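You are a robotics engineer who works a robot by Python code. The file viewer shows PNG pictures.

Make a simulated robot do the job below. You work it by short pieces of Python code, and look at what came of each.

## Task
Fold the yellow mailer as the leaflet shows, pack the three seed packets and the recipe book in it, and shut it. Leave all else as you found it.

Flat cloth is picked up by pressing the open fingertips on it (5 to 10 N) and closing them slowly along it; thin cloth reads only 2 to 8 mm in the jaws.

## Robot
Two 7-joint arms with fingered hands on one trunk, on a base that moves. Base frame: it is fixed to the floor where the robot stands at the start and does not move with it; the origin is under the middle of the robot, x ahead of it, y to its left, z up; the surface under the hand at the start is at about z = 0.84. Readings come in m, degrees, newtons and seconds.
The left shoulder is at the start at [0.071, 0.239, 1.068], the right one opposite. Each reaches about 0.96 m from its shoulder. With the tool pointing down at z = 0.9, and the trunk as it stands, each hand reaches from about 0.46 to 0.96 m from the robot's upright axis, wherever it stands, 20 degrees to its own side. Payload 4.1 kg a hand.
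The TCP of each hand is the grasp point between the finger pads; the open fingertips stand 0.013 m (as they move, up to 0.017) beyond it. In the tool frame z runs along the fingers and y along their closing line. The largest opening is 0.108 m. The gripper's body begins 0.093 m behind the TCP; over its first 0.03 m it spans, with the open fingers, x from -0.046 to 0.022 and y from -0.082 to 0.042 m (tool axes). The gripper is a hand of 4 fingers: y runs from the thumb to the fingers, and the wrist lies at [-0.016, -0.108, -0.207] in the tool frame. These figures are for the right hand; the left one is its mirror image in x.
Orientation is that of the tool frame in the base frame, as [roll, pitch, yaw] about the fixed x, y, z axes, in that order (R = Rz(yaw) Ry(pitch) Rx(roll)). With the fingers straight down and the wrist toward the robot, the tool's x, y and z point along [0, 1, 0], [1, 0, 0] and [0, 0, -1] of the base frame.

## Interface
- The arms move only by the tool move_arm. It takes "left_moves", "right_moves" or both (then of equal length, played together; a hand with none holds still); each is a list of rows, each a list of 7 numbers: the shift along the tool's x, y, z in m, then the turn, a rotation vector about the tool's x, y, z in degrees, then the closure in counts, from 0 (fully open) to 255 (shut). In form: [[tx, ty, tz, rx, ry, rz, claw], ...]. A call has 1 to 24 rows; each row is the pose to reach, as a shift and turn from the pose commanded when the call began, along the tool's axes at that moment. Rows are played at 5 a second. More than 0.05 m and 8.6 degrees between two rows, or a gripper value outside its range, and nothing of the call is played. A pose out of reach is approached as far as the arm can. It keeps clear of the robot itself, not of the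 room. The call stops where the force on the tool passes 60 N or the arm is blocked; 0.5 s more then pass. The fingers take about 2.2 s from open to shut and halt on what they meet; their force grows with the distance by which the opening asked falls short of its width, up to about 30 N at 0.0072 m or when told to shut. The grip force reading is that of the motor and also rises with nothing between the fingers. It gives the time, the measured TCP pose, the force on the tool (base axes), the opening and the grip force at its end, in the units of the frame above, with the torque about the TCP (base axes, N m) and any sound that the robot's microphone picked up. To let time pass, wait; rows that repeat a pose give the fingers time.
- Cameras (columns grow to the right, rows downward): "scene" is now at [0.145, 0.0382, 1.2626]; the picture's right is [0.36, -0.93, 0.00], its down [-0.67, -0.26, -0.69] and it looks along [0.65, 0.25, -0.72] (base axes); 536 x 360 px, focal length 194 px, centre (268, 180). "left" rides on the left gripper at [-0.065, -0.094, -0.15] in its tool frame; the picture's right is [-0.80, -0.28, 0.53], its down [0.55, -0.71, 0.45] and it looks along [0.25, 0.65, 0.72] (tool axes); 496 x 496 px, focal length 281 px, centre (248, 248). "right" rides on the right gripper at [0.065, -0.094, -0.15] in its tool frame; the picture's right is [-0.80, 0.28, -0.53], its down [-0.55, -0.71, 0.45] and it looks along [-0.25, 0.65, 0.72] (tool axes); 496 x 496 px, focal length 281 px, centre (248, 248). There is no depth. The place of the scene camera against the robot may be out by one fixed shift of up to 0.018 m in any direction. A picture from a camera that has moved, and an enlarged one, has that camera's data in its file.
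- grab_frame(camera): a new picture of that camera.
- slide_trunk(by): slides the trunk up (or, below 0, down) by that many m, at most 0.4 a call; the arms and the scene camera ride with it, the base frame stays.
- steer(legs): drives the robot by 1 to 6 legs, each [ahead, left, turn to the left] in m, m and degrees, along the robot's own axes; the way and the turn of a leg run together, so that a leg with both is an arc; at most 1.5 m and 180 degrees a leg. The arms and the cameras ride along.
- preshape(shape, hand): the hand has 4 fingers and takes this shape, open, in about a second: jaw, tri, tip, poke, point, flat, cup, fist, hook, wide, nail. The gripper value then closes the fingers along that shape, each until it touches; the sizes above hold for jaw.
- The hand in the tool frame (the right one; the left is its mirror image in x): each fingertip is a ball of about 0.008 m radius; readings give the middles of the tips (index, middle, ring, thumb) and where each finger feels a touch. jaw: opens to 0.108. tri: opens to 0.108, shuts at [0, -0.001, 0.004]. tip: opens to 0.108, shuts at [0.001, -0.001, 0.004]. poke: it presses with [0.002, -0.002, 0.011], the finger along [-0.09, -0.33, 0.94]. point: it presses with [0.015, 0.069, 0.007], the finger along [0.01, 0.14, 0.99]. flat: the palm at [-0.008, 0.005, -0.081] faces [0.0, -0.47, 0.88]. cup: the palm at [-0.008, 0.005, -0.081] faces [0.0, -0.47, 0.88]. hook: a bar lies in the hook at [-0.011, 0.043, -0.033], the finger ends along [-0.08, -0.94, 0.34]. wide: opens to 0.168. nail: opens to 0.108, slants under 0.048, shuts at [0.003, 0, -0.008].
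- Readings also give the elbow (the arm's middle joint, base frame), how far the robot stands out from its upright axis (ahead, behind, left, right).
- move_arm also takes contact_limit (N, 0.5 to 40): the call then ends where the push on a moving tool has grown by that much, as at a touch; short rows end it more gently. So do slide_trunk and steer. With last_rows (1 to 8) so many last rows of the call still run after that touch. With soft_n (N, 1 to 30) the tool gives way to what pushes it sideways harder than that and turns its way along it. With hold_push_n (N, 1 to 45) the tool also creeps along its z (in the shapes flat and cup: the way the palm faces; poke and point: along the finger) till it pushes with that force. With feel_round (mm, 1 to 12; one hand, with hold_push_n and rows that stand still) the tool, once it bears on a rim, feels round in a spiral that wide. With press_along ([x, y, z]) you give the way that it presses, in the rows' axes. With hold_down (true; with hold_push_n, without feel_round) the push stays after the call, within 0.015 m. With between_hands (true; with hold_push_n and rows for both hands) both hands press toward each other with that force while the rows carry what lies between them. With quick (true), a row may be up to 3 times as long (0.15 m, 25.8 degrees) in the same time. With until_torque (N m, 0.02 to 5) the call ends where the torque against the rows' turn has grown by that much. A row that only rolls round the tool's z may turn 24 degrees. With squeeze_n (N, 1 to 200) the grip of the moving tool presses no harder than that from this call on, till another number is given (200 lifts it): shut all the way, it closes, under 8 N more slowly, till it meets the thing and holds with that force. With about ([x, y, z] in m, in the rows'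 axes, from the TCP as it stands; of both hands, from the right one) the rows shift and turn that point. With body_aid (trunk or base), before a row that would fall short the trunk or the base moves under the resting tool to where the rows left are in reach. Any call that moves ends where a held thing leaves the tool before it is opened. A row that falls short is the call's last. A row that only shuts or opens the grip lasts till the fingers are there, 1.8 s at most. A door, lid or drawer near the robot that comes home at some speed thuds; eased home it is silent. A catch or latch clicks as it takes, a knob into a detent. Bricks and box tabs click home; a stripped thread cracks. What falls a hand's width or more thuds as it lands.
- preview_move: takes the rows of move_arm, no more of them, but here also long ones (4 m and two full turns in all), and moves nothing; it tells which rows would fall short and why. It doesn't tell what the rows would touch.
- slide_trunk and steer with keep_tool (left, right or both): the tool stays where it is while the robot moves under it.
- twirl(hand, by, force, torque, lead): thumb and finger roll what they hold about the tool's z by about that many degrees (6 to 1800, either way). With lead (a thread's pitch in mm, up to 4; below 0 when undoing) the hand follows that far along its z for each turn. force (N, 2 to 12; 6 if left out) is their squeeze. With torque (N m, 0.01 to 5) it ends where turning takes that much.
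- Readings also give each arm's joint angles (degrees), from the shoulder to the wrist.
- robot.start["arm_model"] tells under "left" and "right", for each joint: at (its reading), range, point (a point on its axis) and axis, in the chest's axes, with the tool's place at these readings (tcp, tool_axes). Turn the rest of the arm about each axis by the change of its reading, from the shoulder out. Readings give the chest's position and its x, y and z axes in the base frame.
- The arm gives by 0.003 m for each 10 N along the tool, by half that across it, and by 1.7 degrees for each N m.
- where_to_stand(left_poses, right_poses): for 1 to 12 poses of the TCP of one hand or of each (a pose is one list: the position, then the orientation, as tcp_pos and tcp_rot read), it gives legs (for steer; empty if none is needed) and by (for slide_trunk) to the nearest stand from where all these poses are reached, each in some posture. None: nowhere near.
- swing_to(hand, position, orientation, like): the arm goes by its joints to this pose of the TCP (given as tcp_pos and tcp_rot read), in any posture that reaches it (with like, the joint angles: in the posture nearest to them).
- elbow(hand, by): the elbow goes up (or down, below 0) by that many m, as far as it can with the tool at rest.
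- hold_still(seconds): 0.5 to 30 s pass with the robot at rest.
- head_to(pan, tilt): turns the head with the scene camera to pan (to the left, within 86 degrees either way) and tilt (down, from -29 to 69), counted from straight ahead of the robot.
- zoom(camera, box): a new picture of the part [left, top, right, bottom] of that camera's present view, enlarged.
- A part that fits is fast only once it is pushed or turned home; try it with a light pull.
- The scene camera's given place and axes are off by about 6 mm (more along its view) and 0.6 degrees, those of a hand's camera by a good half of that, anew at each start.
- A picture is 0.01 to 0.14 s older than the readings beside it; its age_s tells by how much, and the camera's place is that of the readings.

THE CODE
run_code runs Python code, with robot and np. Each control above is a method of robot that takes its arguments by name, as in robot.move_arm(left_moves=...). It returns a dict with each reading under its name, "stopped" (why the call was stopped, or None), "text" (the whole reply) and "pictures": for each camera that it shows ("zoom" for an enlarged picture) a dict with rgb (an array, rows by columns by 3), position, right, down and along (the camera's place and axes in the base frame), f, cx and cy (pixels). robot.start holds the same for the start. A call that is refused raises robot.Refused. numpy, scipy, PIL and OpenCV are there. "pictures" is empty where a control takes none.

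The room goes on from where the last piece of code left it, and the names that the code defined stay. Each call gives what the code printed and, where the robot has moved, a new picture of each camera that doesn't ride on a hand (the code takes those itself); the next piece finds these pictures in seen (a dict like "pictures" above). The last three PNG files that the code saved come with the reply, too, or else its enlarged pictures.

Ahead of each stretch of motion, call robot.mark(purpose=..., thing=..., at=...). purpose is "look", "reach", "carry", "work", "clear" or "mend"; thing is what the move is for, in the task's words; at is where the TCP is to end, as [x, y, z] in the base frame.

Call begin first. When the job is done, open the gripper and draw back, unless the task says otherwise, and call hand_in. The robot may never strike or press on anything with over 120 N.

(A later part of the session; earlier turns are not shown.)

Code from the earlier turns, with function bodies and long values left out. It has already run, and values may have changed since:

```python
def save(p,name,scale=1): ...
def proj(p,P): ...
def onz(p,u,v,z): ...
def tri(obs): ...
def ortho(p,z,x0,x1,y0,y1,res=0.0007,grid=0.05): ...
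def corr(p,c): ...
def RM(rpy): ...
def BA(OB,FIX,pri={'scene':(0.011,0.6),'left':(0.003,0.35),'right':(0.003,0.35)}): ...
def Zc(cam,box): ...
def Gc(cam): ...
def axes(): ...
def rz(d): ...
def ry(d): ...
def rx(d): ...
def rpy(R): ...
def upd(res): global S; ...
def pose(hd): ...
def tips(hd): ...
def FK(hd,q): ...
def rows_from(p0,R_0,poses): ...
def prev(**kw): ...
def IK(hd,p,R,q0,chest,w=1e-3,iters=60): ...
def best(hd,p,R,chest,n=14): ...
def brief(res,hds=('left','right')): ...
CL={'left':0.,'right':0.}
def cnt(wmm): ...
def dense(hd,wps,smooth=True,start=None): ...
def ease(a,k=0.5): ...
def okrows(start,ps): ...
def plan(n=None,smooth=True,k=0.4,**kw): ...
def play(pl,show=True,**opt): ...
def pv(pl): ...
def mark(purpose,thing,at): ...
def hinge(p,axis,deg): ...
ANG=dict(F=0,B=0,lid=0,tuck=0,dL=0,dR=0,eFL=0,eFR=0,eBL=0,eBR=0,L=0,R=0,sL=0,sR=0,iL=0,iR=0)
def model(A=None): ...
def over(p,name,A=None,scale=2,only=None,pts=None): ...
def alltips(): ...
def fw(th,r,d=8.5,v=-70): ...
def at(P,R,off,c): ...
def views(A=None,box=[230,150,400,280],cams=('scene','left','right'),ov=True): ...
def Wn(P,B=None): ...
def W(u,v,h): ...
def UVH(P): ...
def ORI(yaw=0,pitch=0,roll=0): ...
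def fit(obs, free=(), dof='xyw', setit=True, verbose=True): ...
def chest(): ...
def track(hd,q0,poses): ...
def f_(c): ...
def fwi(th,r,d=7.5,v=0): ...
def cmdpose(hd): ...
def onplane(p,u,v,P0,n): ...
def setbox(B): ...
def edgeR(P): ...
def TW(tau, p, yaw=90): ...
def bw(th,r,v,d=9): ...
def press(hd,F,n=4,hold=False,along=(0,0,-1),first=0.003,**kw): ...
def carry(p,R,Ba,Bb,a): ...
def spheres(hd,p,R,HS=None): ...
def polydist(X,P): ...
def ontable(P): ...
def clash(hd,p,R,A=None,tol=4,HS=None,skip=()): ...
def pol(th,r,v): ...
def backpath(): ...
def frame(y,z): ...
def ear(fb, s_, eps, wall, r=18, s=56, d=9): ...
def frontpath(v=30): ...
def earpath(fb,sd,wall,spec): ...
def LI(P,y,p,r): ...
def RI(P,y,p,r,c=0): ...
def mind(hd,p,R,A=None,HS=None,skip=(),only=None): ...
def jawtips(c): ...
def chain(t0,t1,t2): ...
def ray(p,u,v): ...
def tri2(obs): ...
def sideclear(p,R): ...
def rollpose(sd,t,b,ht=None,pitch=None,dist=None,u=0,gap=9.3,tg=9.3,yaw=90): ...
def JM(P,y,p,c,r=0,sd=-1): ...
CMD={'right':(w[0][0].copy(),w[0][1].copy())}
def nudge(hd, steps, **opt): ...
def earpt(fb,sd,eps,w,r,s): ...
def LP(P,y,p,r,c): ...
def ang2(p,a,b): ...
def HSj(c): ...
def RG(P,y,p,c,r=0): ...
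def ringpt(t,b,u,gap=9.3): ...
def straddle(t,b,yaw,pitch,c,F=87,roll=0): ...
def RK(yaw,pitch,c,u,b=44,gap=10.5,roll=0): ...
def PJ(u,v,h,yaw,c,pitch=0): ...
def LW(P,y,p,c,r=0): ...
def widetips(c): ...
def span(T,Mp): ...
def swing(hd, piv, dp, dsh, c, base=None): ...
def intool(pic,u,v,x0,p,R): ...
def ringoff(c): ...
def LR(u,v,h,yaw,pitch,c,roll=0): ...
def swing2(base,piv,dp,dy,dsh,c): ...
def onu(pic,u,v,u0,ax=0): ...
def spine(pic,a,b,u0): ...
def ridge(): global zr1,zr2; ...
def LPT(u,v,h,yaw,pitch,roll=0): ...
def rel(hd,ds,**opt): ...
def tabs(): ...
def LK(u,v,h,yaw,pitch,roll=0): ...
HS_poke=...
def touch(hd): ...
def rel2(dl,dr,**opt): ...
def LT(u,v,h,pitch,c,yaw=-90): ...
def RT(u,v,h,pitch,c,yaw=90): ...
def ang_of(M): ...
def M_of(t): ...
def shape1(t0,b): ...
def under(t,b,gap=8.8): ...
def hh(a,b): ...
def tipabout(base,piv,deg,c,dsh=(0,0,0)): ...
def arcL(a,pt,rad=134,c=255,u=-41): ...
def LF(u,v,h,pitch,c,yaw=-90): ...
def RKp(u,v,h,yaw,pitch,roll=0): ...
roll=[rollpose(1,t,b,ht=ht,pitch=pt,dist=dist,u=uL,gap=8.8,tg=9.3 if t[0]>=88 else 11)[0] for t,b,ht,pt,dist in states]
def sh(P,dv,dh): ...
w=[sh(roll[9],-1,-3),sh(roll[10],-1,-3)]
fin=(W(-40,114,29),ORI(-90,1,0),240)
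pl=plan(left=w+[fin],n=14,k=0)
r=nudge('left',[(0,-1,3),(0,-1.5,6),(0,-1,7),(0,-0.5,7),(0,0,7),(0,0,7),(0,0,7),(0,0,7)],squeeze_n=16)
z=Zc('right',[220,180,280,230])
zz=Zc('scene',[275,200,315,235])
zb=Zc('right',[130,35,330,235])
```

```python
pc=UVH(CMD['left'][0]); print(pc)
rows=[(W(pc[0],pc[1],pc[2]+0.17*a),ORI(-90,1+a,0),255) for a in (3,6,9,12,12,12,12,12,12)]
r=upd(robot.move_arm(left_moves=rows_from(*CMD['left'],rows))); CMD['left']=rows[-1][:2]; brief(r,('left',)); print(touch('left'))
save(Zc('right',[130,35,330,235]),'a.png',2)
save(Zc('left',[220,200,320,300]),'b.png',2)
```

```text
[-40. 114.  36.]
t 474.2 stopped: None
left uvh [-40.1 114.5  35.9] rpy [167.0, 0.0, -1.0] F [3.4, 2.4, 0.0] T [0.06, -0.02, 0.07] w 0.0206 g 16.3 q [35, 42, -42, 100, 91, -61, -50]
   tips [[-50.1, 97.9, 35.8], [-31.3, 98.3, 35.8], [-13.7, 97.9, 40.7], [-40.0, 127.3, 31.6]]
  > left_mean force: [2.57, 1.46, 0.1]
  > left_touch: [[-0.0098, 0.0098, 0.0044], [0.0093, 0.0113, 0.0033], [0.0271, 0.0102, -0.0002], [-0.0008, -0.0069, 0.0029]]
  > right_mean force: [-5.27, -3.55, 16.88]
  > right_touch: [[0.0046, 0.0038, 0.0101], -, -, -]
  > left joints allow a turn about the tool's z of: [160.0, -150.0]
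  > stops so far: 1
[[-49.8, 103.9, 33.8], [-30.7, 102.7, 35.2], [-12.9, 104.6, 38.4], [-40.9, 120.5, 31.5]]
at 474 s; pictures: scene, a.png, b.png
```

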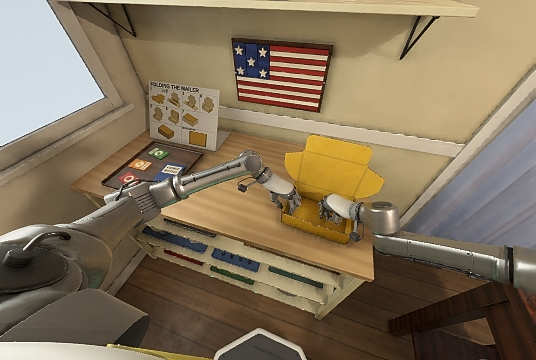

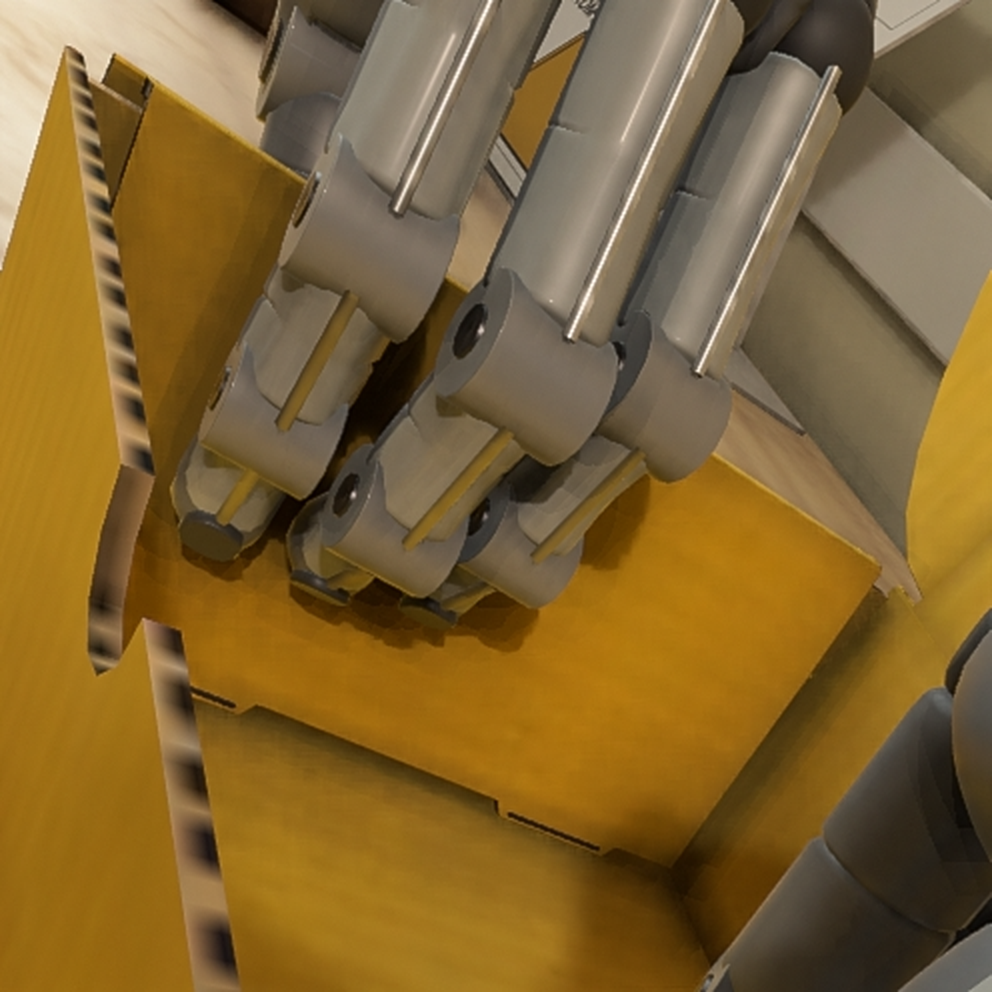

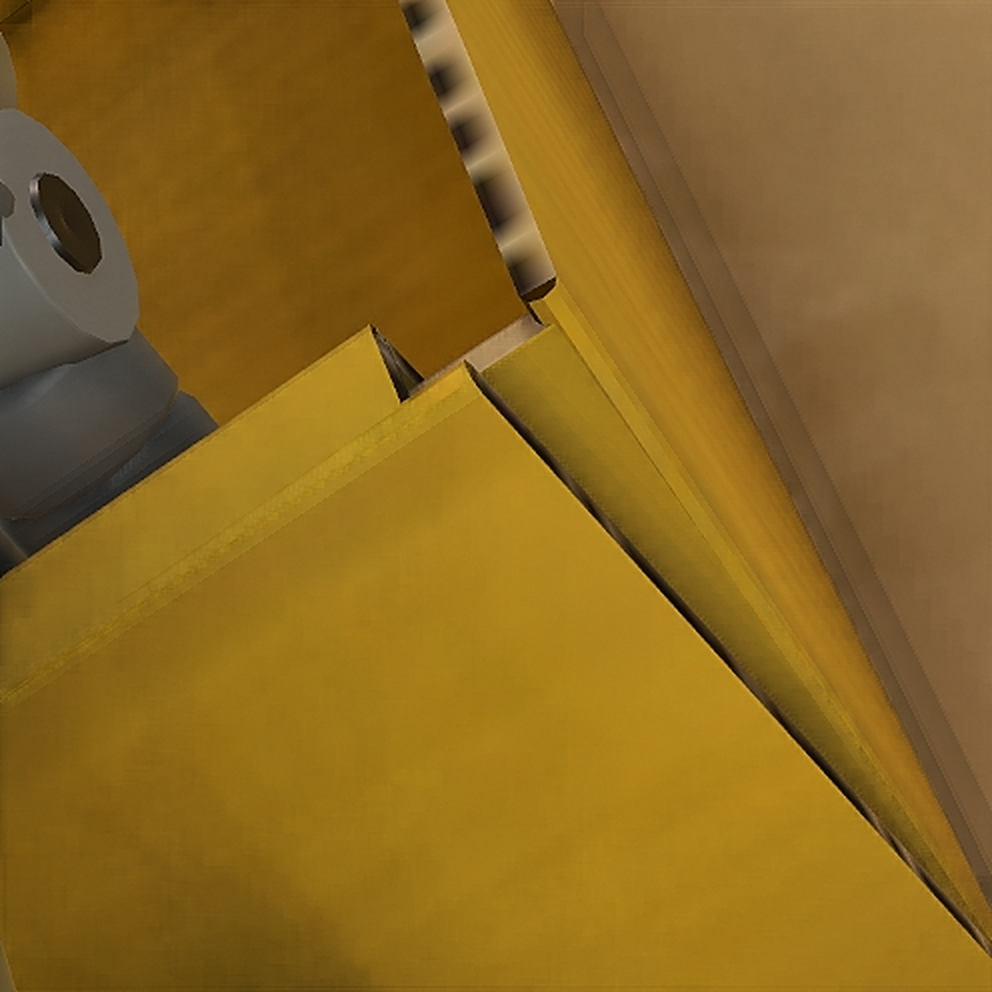

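```python
pc=UVH(CMD['left'][0])
rows=[(W(pc[0],pc[1]+d,pc[2]),ORI(-90,13,0),255) for d in (0,0.5,1,1.5,2,2,2,2,2,2)]
r=upd(robot.move_arm(left_moves=rows_from(*CMD['left'],rows),squeeze_n=30)); CMD['left']=rows[-1][:2]; brief(r,('left',)); print(touch('left'))
save(Zc('right',[130,35,330,235]),'a.png',2)
save(Zc('left',[220,200,320,300]),'b.png',2)
```

```text
t 476.7 stopped: None
left uvh [-39.6 116.7  35.2] rpy [167.0, 0.1, -1.0] F [2.2, 2.0, -0.7] T [0.0, 0.04, -0.06] w 0.0112 g 29.9 q [35, 42, -42, 101, 91, -61, -50]
   tips [[-49.6, 106.2, 33.9], [-30.5, 104.3, 36.3], [-12.7, 104.3, 38.4], [-40.6, 125.4, 31.7]]
  > left_mean force: [2.55, 2.5, -0.03]
  > left_touch: [[-0.011, 0.0061, 0.0022], [0.0091, 0.0064, -0.0001], [0.0279, 0.0072, -0.0012], [-0.0007, -0.0042, 0.0018]]
  > right_mean force: [-3.15, -3.39, 17.92]
  > right_touch: [[0.0058, 0.0068, 0.0122], -, -, -]
  > left joints allow a turn about the tool's z of: [160.0, -150.0]
  > stops so far: 1
[[-50.6, 110.2, 34.4], [-30.5, 110.5, 36.7], [-11.7, 110.0, 37.9], [-40.3, 120.4, 32.5]]
at 477 s; pictures: scene, a.png, b.png
```

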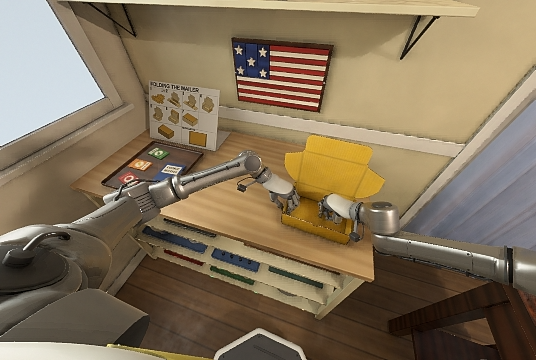

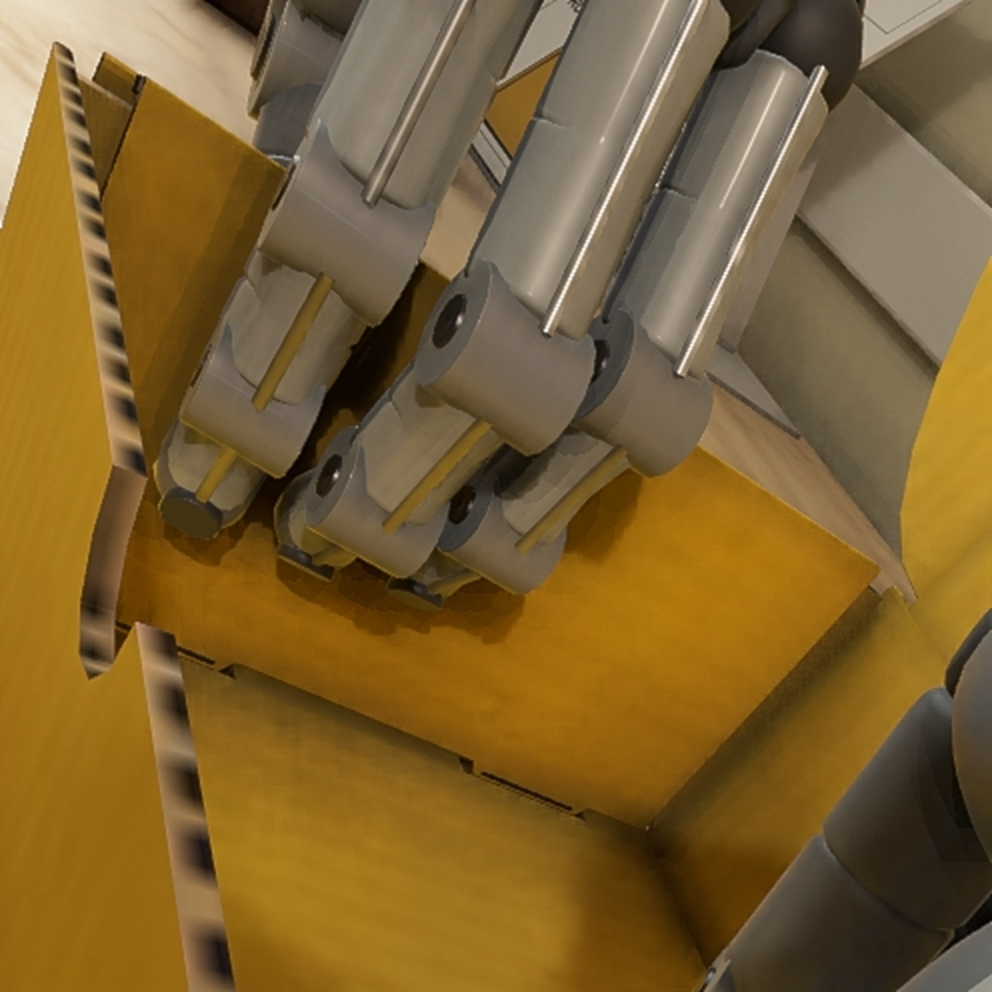

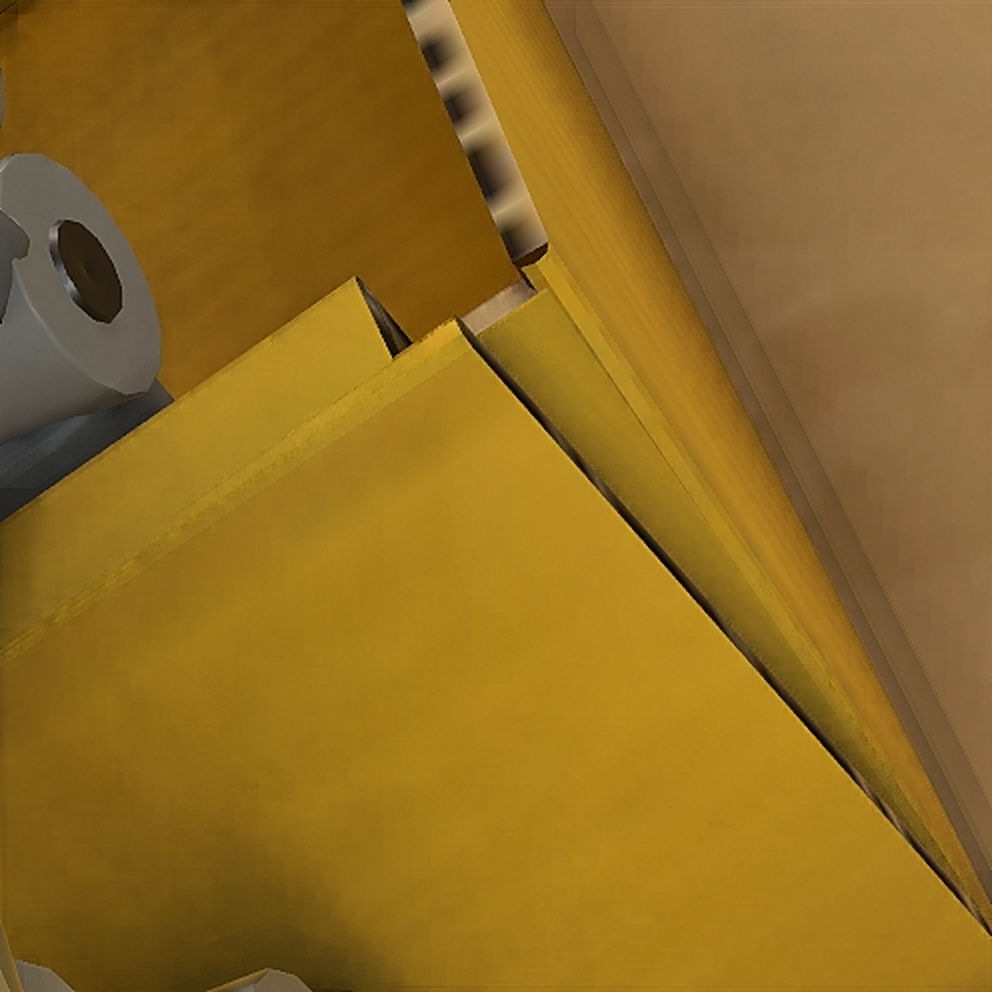

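```python
pc=UVH(CMD['left'][0])
rows=[(W(pc[0],pc[1]-0.5,pc[2]-0.35*a),ORI(-90,13-a,0),255) for a in (3,6,9,12,15,15,15)]
r=upd(robot.move_arm(left_moves=rows_from(*CMD['left'],rows))); CMD['left']=rows[-1][:2]; brief(r,('left',)); print(touch('left'))
save(Zc('right',[200,160,280,220]),'a.png',2)
save(Zc('left',[220,200,320,300]),'b.png',2)
```

```text
t 478.6 stopped: None
left uvh [-40.5 115.2  35.4] rpy [-178.4, -0.2, -1.6] F [-0.3, 1.0, 8.9] T [-0.1, 0.04, -0.04] w 0.0111 g 30.3 q [41, 41, -50, 104, 78, -67, -37]
   tips [[-49.7, 105.2, 32.1], [-31.3, 105.1, 33.9], [-12.7, 103.3, 37.5], [-41.8, 124.8, 34.8]]
  > left_mean force: [-0.33, 1.17, 8.65]
  > left_touch: [[-0.0091, 0.0051, 0.0023], [0.0101, 0.0046, 0.0015], [0.0284, 0.0049, -0.0031], [-0.001, -0.0048, 0.0006]]
  > right_mean force: [2.23, 1.77, 16.54]
  > right_touch: [[0.0048, 0.0047, 0.0119], -, -, -]
  > left joints allow a turn about the tool's z of: [160.0, -150.0]
  > stops so far: 1
[[-49.6, 110.2, 32.9], [-30.4, 110.5, 33.8], [-12.1, 109.9, 38.5], [-41.4, 120.0, 34.9]]
at 479 s; pictures: scene, a.png, b.png
```

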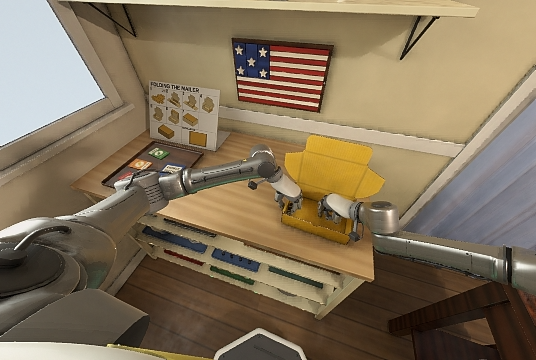

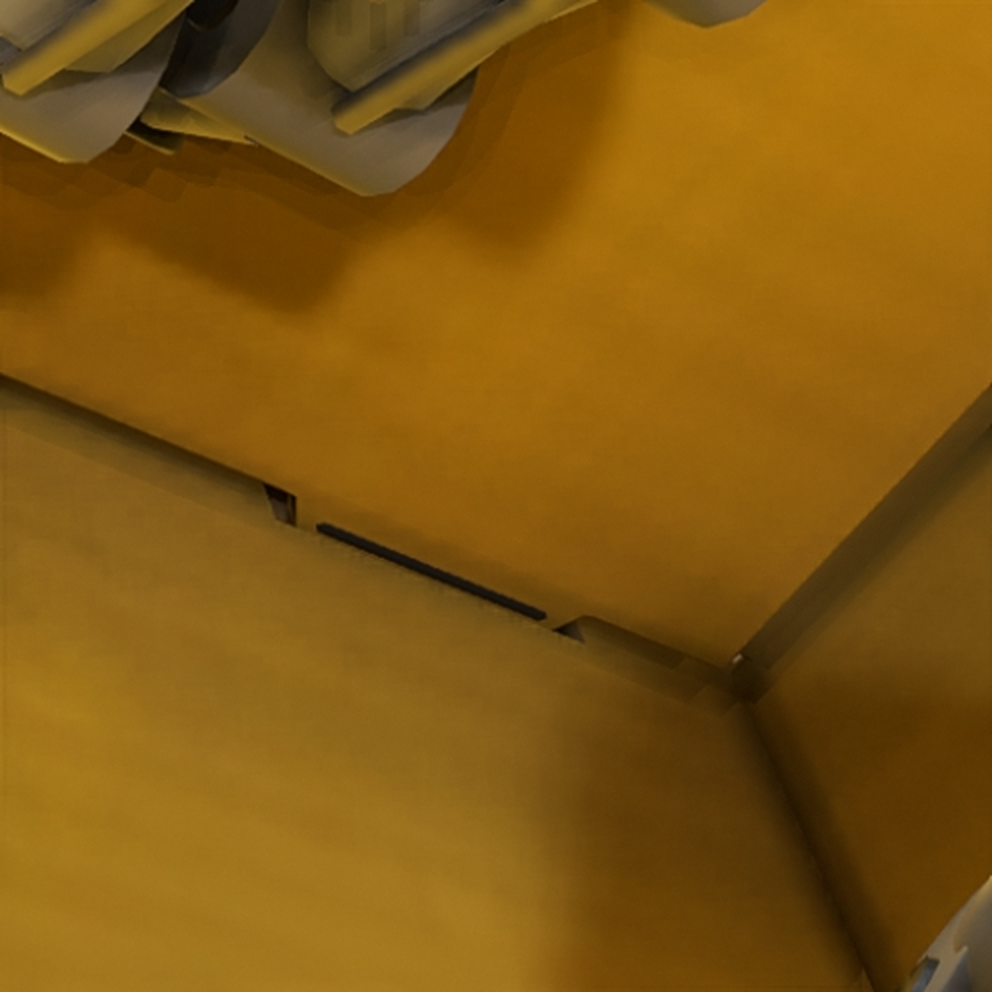

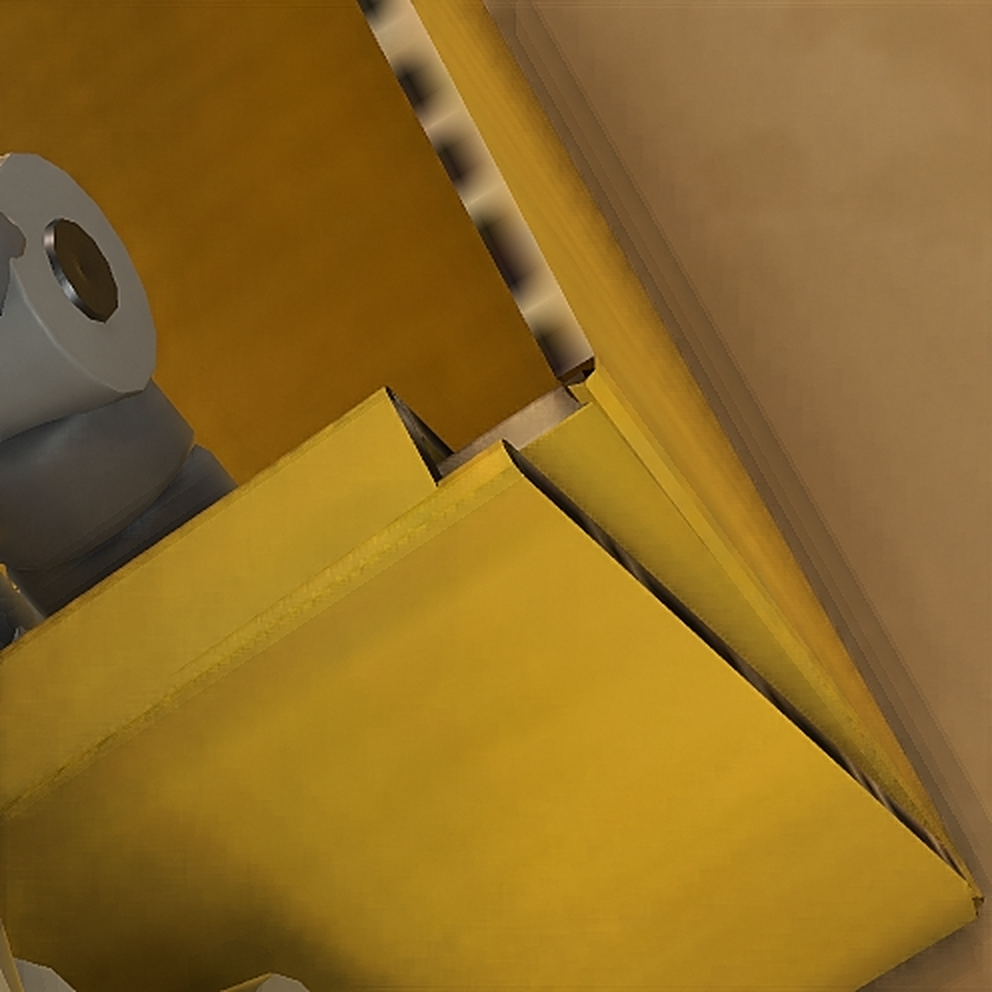

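```python
ANG.update(L=90,sL=78,iL=102,eFL=90,eBL=90)
hov=RKp(33,111.3,90,60,15)
w=[RKp(0,-17,22,62,15),RKp(8,10,72,62,15),RKp(26,70,98,61,15),hov]
pl=plan(right=w,n=8); pv(pl)
Ls=spheres('left',*pose('left'),HSj(240))
print([(hh(spheres('right',p_,R_,HS_poke),Ls)[0],round(mind('right',p_,R_,HS=HS_poke)[0])) for p_,R_,_ in pl['right']])
mark('reach','top of the left inner wall',hov[0])
r=play(pl); CMD['right']=hov[:2]; brief(r,('left',))
V=views(ANG,[250,140,390,260])
```

```text
rows 8
every row is in reach
right fingertips at the last pose, as now bent (base frame): [[0.647, 0.099, 0.922], [0.647, 0.076, 0.974], [0.659, 0.062, 0.981], [0.635, 0.087, 0.967]]
[(75, 17), (71, 35), (59, 33), (42, 28), (26, 21), (16, 15), (13, 11), (12, 5)]
t 480.7 stopped: None
right uvh [ 35.  109.   88.9] rpy [165.5, -0.1, 149.2] F [0.2, 0.2, -0.3] T [-0.01, 0.01, 0.04] w 0.0001 g 0.0 q [77, 33, -104, 92, 13, -16, 78]
   tips [[33.4, 112.3, 87.0], [35.3, 88.9, 138.0], [46.6, 75.5, 144.8], [22.7, 100.4, 130.9]]
  > left_touch: [[-0.0085, 0.0047, 0.0031], [0.0103, 0.0051, 0.0017], [0.0265, 0.0051, -0.0027], [-0.0011, -0.0042, 0.001]]
  > right joints allow a turn about the tool's z of: [60.0, -120.0]
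  > stops so far: 1
t 480.7 stopped: None
left uvh [-40.2 115.3  35.4] rpy [-178.4, -0.1, -1.6] F [-0.8, 1.7, 9.1] T [-0.07, 0.03, 0.0] w 0.011 g 30.0 q [41, 41, -50, 104, 78, -67, -36]
   tips [[-49.5, 105.3, 32.1], [-31.0, 105.2, 33.8], [-13.6, 104.7, 37.6], [-41.5, 124.9, 34.8]]
  > left_touch: [[-0.0085, 0.0047, 0.0031], [0.0103, 0.0051, 0.0017], [0.0265, 0.0051, -0.0027], [-0.0011, -0.0042, 0.001]]
  > right joints allow a turn about the tool's z of: [60.0, -120.0]
  > stops so far: 1
at 481 s; pictures: scene, a.png, b.png, c.png
```

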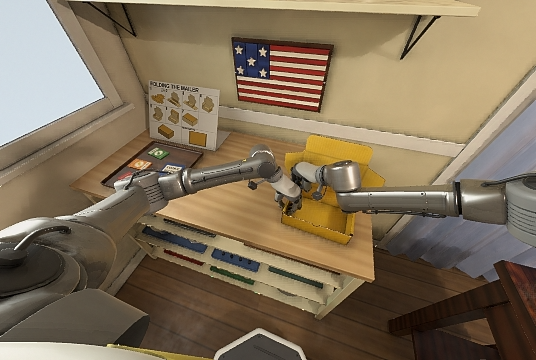

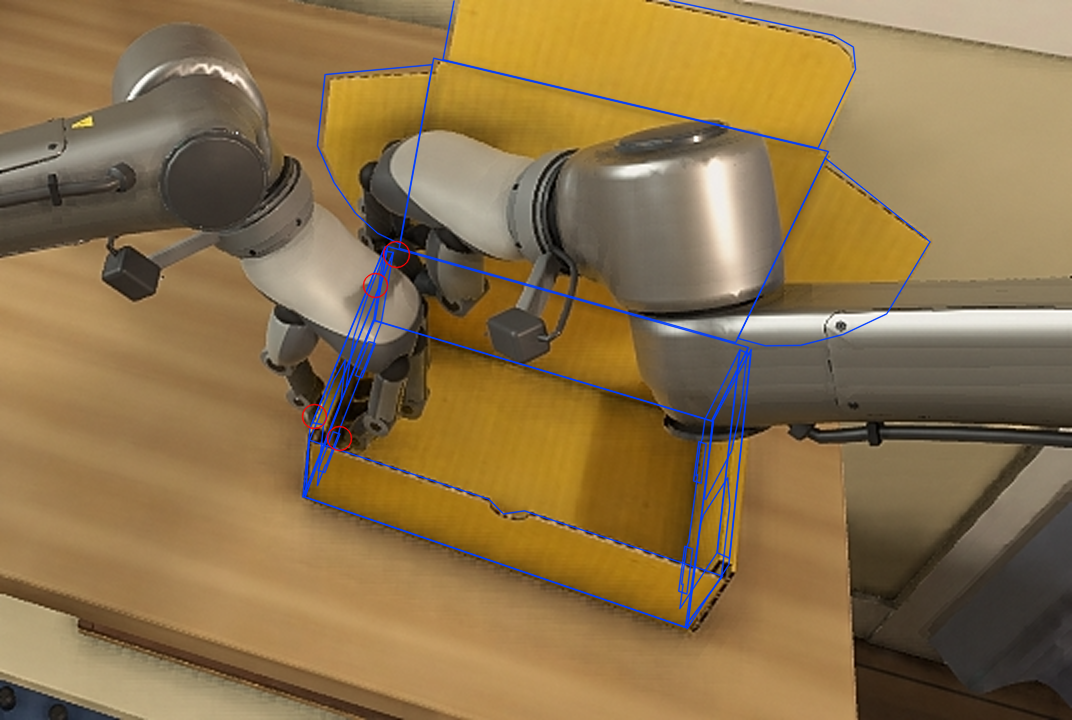

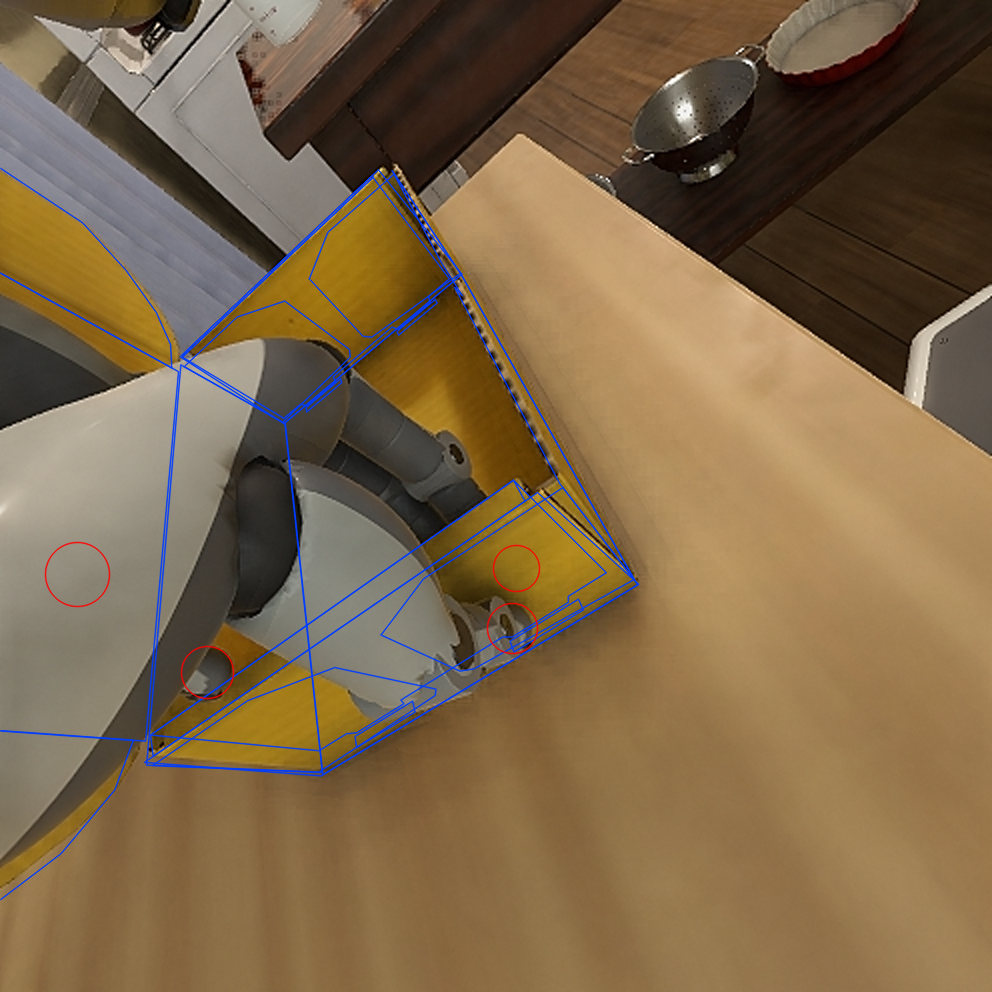

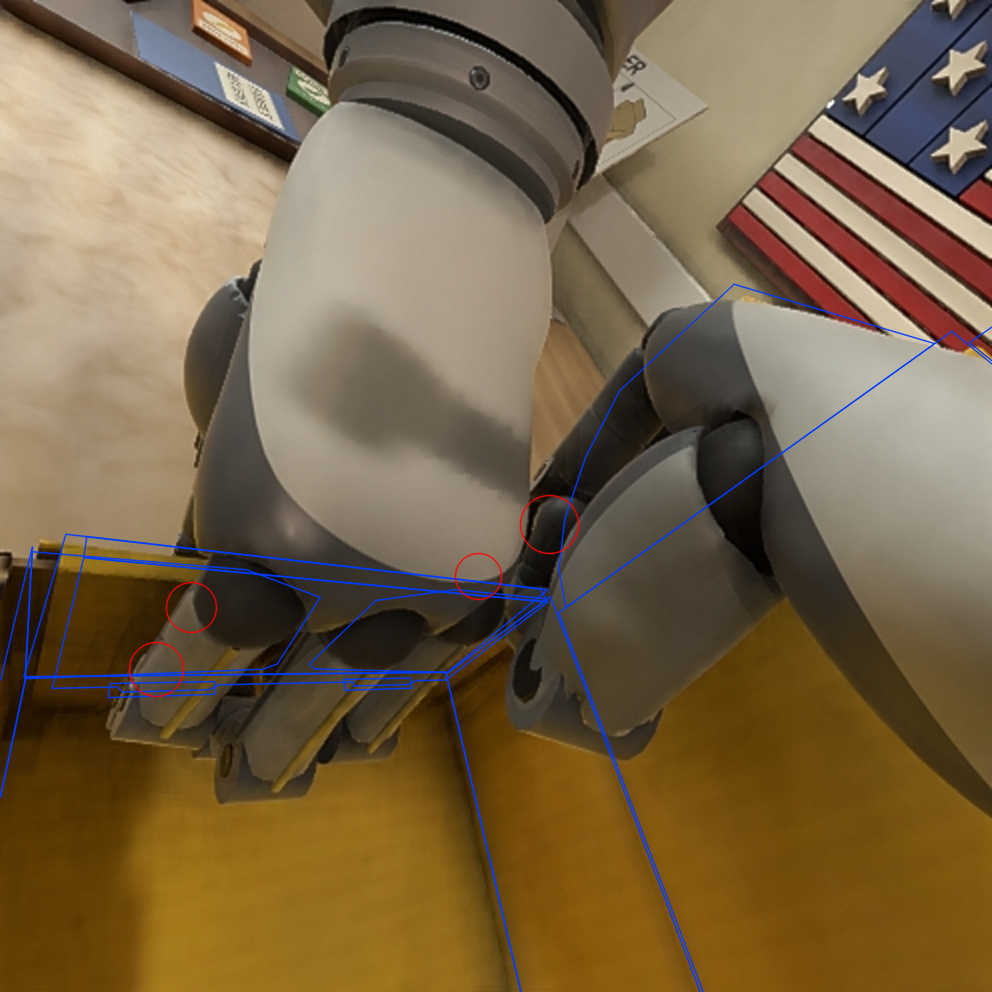

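```python
import inspect
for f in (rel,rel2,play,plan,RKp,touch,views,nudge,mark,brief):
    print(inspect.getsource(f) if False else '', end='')
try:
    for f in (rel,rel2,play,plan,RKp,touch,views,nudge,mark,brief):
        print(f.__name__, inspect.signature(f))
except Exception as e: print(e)
print(ANG)
print(UVH(pose('right')[0]), UVH(pose('left')[0]))
print(CL)
views(ANG,[220,125,400,275],ov=False)
```

```text
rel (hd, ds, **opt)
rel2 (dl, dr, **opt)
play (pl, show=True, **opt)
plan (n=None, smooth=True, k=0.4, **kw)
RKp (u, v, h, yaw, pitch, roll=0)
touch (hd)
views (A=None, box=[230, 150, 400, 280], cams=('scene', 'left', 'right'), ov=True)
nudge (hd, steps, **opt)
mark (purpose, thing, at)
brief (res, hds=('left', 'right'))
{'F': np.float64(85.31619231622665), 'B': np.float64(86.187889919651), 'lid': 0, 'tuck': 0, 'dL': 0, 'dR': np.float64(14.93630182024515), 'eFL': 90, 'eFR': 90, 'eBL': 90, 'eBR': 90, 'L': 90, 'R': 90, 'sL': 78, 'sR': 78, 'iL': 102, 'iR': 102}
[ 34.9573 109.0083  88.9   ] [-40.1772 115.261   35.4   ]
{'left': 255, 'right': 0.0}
at 481 s; pictures: a.png, b.png, c.png
```

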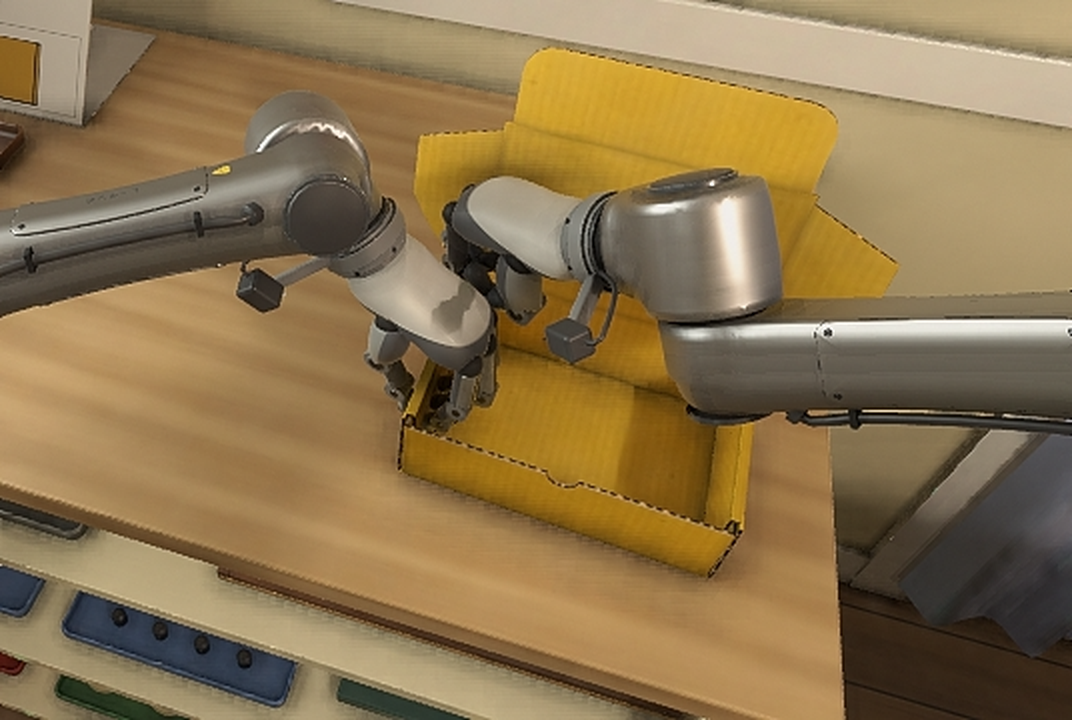

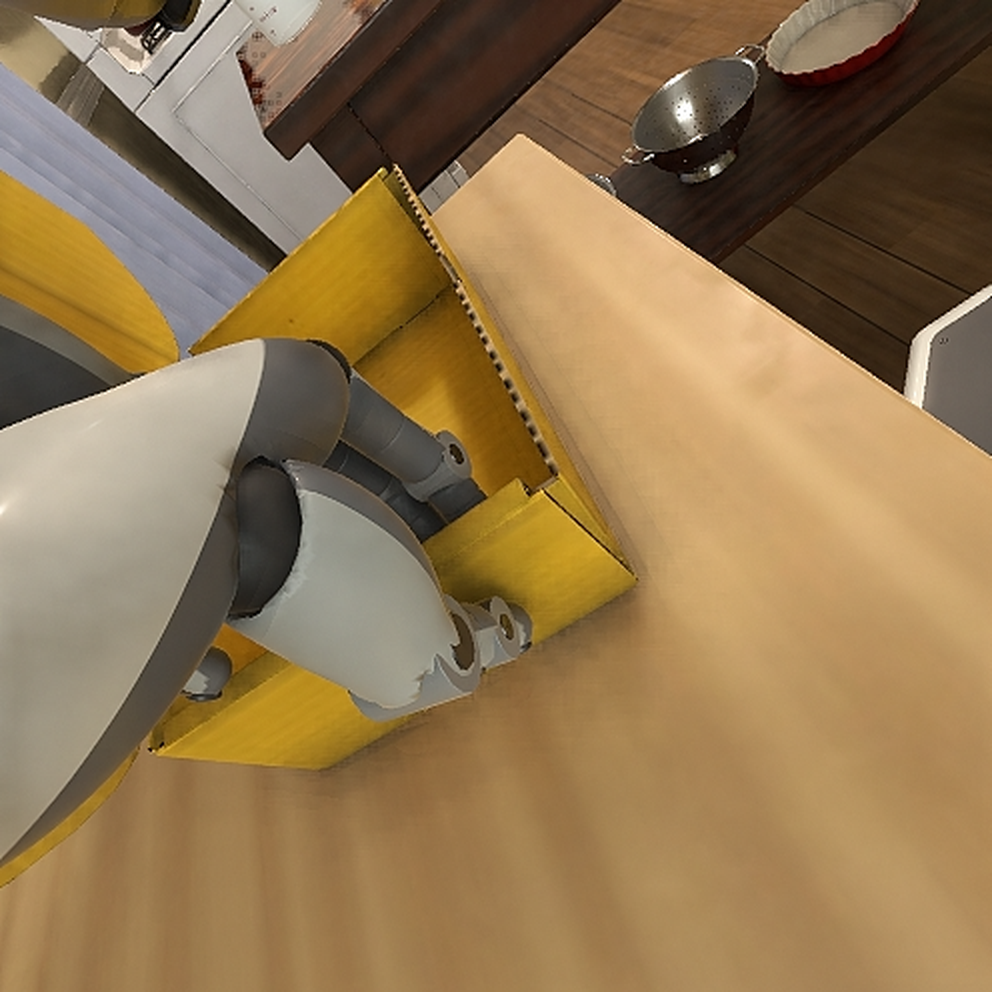

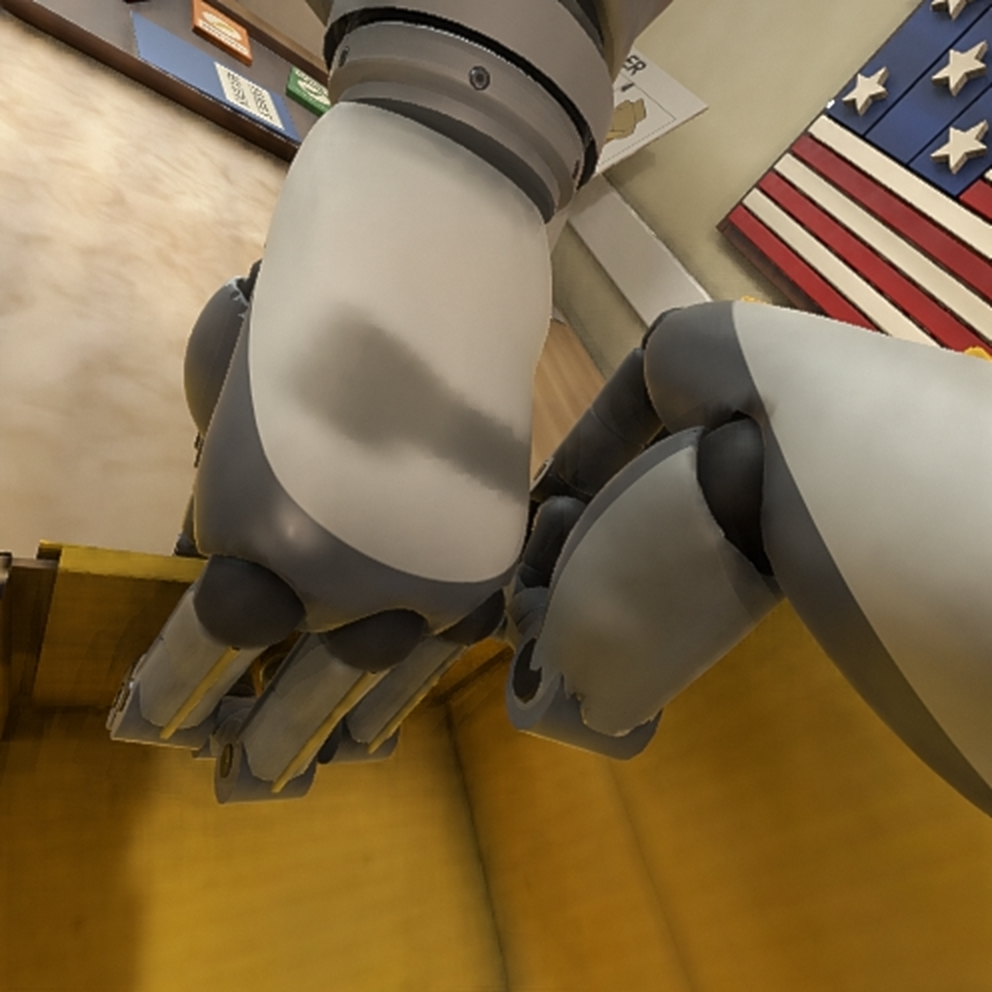

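```python
mark('work','left inner wall of the mailer (press its top down)',W(33,111.3,76))
r=play(plan(right=[RKp(33,111.3,76,60,15)],n=5),contact_limit=3)
print(r['stopped']); print(touch('right')); print(tips('right'))
```

```text
t 482.1 stopped: stopped in row 5 (right hand): the force on the tool changed by as much as was asked; the commanded pose now lies on the row's line, as far along as the tool got
right uvh [ 35.4 108.7  86.9] rpy [165.4, 0.0, 149.1] F [-0.8, 0.7, 1.5] T [0.0, 0.0, -0.01] w 0.0001 g 0.0 q [76, 33, -104, 92, 13, -16, 78]
   tips [[33.8, 111.0, 84.5], [35.6, 88.6, 136.0], [46.8, 75.2, 142.8], [23.0, 100.1, 128.8]]
  > left_touch: [[-0.0092, 0.0054, 0.0036], [0.0097, 0.0052, 0.0021], [0.0265, 0.0047, -0.0022], [-0.0011, -0.0043, 0.0014]]
  > right_touch: [[0.0023, -0.0016, 0.0094], -, -, -]
  > right joints allow a turn about the tool's z of: [60.0, -120.0]
  > heard: click, click
  > stops so far: 1
  > stopped in row 5 (right hand): the force on the tool changed by as much as was asked; the commanded pose now lies on the row's line, as far along as the tool got
stopped in row 5 (right hand): the force on the tool changed by as much as was asked; the commanded pose now lies on the row's line, as far along as the tool got
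[[33.8, 110.6, 77.4], None, None, None]
[[0.6456 0.0982 0.926 ]
 [0.6469 0.0758 0.9775]
 [0.6579 0.0621 0.9843]
 [0.6345 0.0876 0.9703]]
at 482 s; pictures: scene
```

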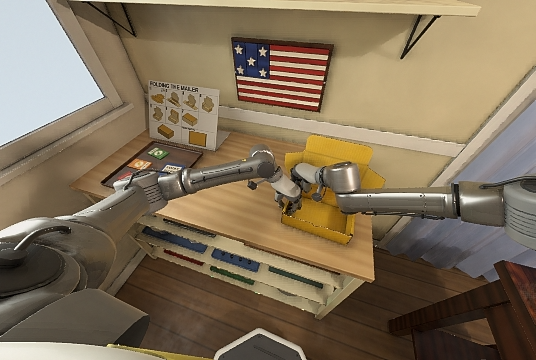

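```python
print(r['text'])
p=Zc('scene',[70,70,250,200]); save(p,'a.png',2)
print(p['rgb'].shape, p['f'], p['position'])
q=Gc('right'); save(q,'b.png',2)
```

```text
t: 482.1
left_tcp_pos: [0.5715, 0.104, 0.8772]
left_tcp_rot: [-178.6, 0.0, -1.6]
left_wrist_force: [0.4, 0.3, 0.5]
left_torque: [-0.08, 0.02, -0.02]
left_width: 0.0109
left_grasp_force: 29.8
left_shape: jaw
left_fingertips: [[-0.0092, 0.0101, 0.003], [0.0097, 0.0102, 0.0016], [0.0258, 0.0119, -0.0025], [-0.0009, -0.0091, 0.001]]
left_touch: [[-0.0092, 0.0054, 0.0036], [0.0097, 0.0052, 0.0021], [0.0265, 0.0047, -0.0022], [-0.0011, -0.0043, 0.0014]]
left_joint angles: [41.2, 41.2, -49.6, 104.3, 78.2, -66.8, -36.4]
left_elbow: [0.335, 0.4402, 1.0914]
right_tcp_pos: [0.6471, 0.0959, 0.9284]
right_tcp_rot: [165.4, 0.0, 149.1]
right_wrist_force: [-0.8, 0.7, 1.5]
right_torque: [0.0, 0.0, -0.01]
right_width: 0.0001
right_grasp_force: 0.0
right_shape: poke
right_fingertips: [[0.0025, 0.0006, 0.0026], [-0.0102, -0.0044, -0.0519], [-0.0266, -0.0086, -0.06], [0.0065, -0.0026, -0.044]]
right_touch: [[0.0023, -0.0016, 0.0094], -, -, -]
right_joint angles: [76.4, 33.0, -103.6, 91.6, 12.6, -16.1, 77.9]
right_elbow: [0.4565, -0.3339, 1.2402]
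right joints allow a turn about the tool's z of: [60.0, -120.0]
trunk travel left (down, up): [-0.799, 0.141]
robot x, y, heading: [0.0019, -0.0004, -0.1]
stands out: [0.697, 0.289, 0.522, 0.413]
chest position: [0.0059, 0.0007, 1.2914]
chest axes: [[1.0, -0.0001, -0.0043], [0.0001, 1.0, -0.0007], [0.0043, 0.0007, 1.0]]
head pan, tilt: [21.2, 45.8]
heard: click, click
stops so far: 1
stopped in row 5 (right hand): the force on the tool changed by as much as was asked; the commanded pose now lies on the row's line, as far along as the tool got
(360, 536, 3) 538.4 [0.1477 0.0203 1.4859]
at 482 s; pictures: a.png, b.png
```

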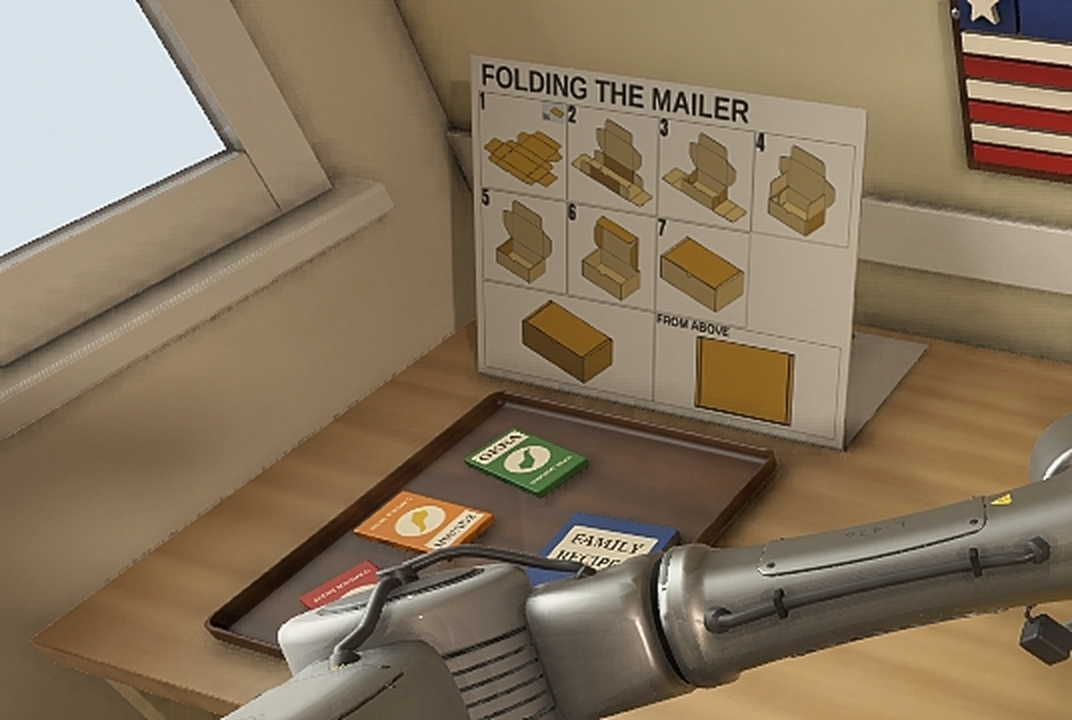

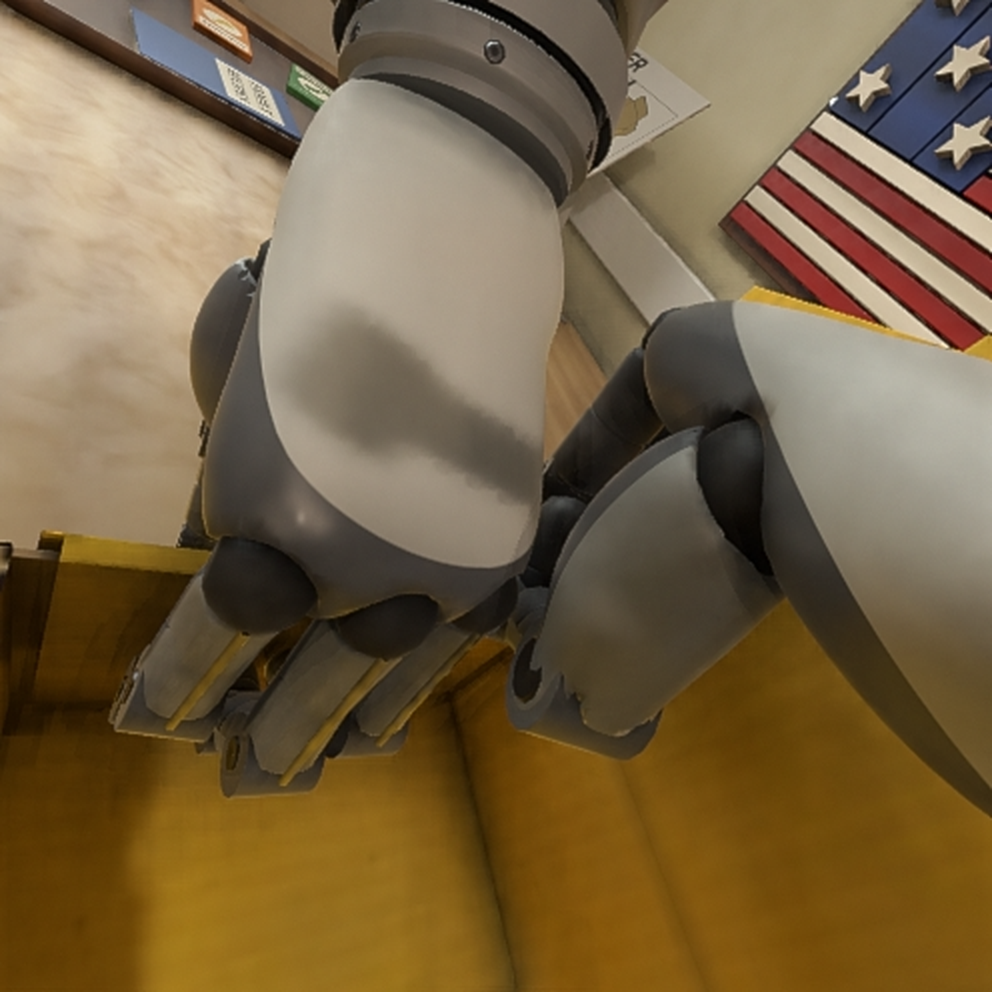

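```python
p0=p
for nm,(u,v) in dict(tabFL=(33,640),tabBL=(470,322),trayFL=(207,622),trayBL=(500,393),trayBR=(776,452),leafL=(478,374),leafR=(845,448)).items():
    print(nm, np.round(onz(p0,u/2,v/2,0.840 if nm[:2]!='tr' else 0.855),3))
p=Zc('scene',[105,135,195,195]); save(p,'a.png',2); pT=p
print(p['f'])
```

```text
tabFL [0.383 1.046 0.84 ]
tabBL [0.879 1.074 0.84 ]
trayFL [0.439 0.913 0.855]
trayBL [0.77  0.924 0.855]
trayBR [0.787 0.614 0.855]
leafL [0.803 0.991 0.84 ]
leafR [0.831 0.569 0.84 ]
1157.9
at 482 s; pictures: a.png
```

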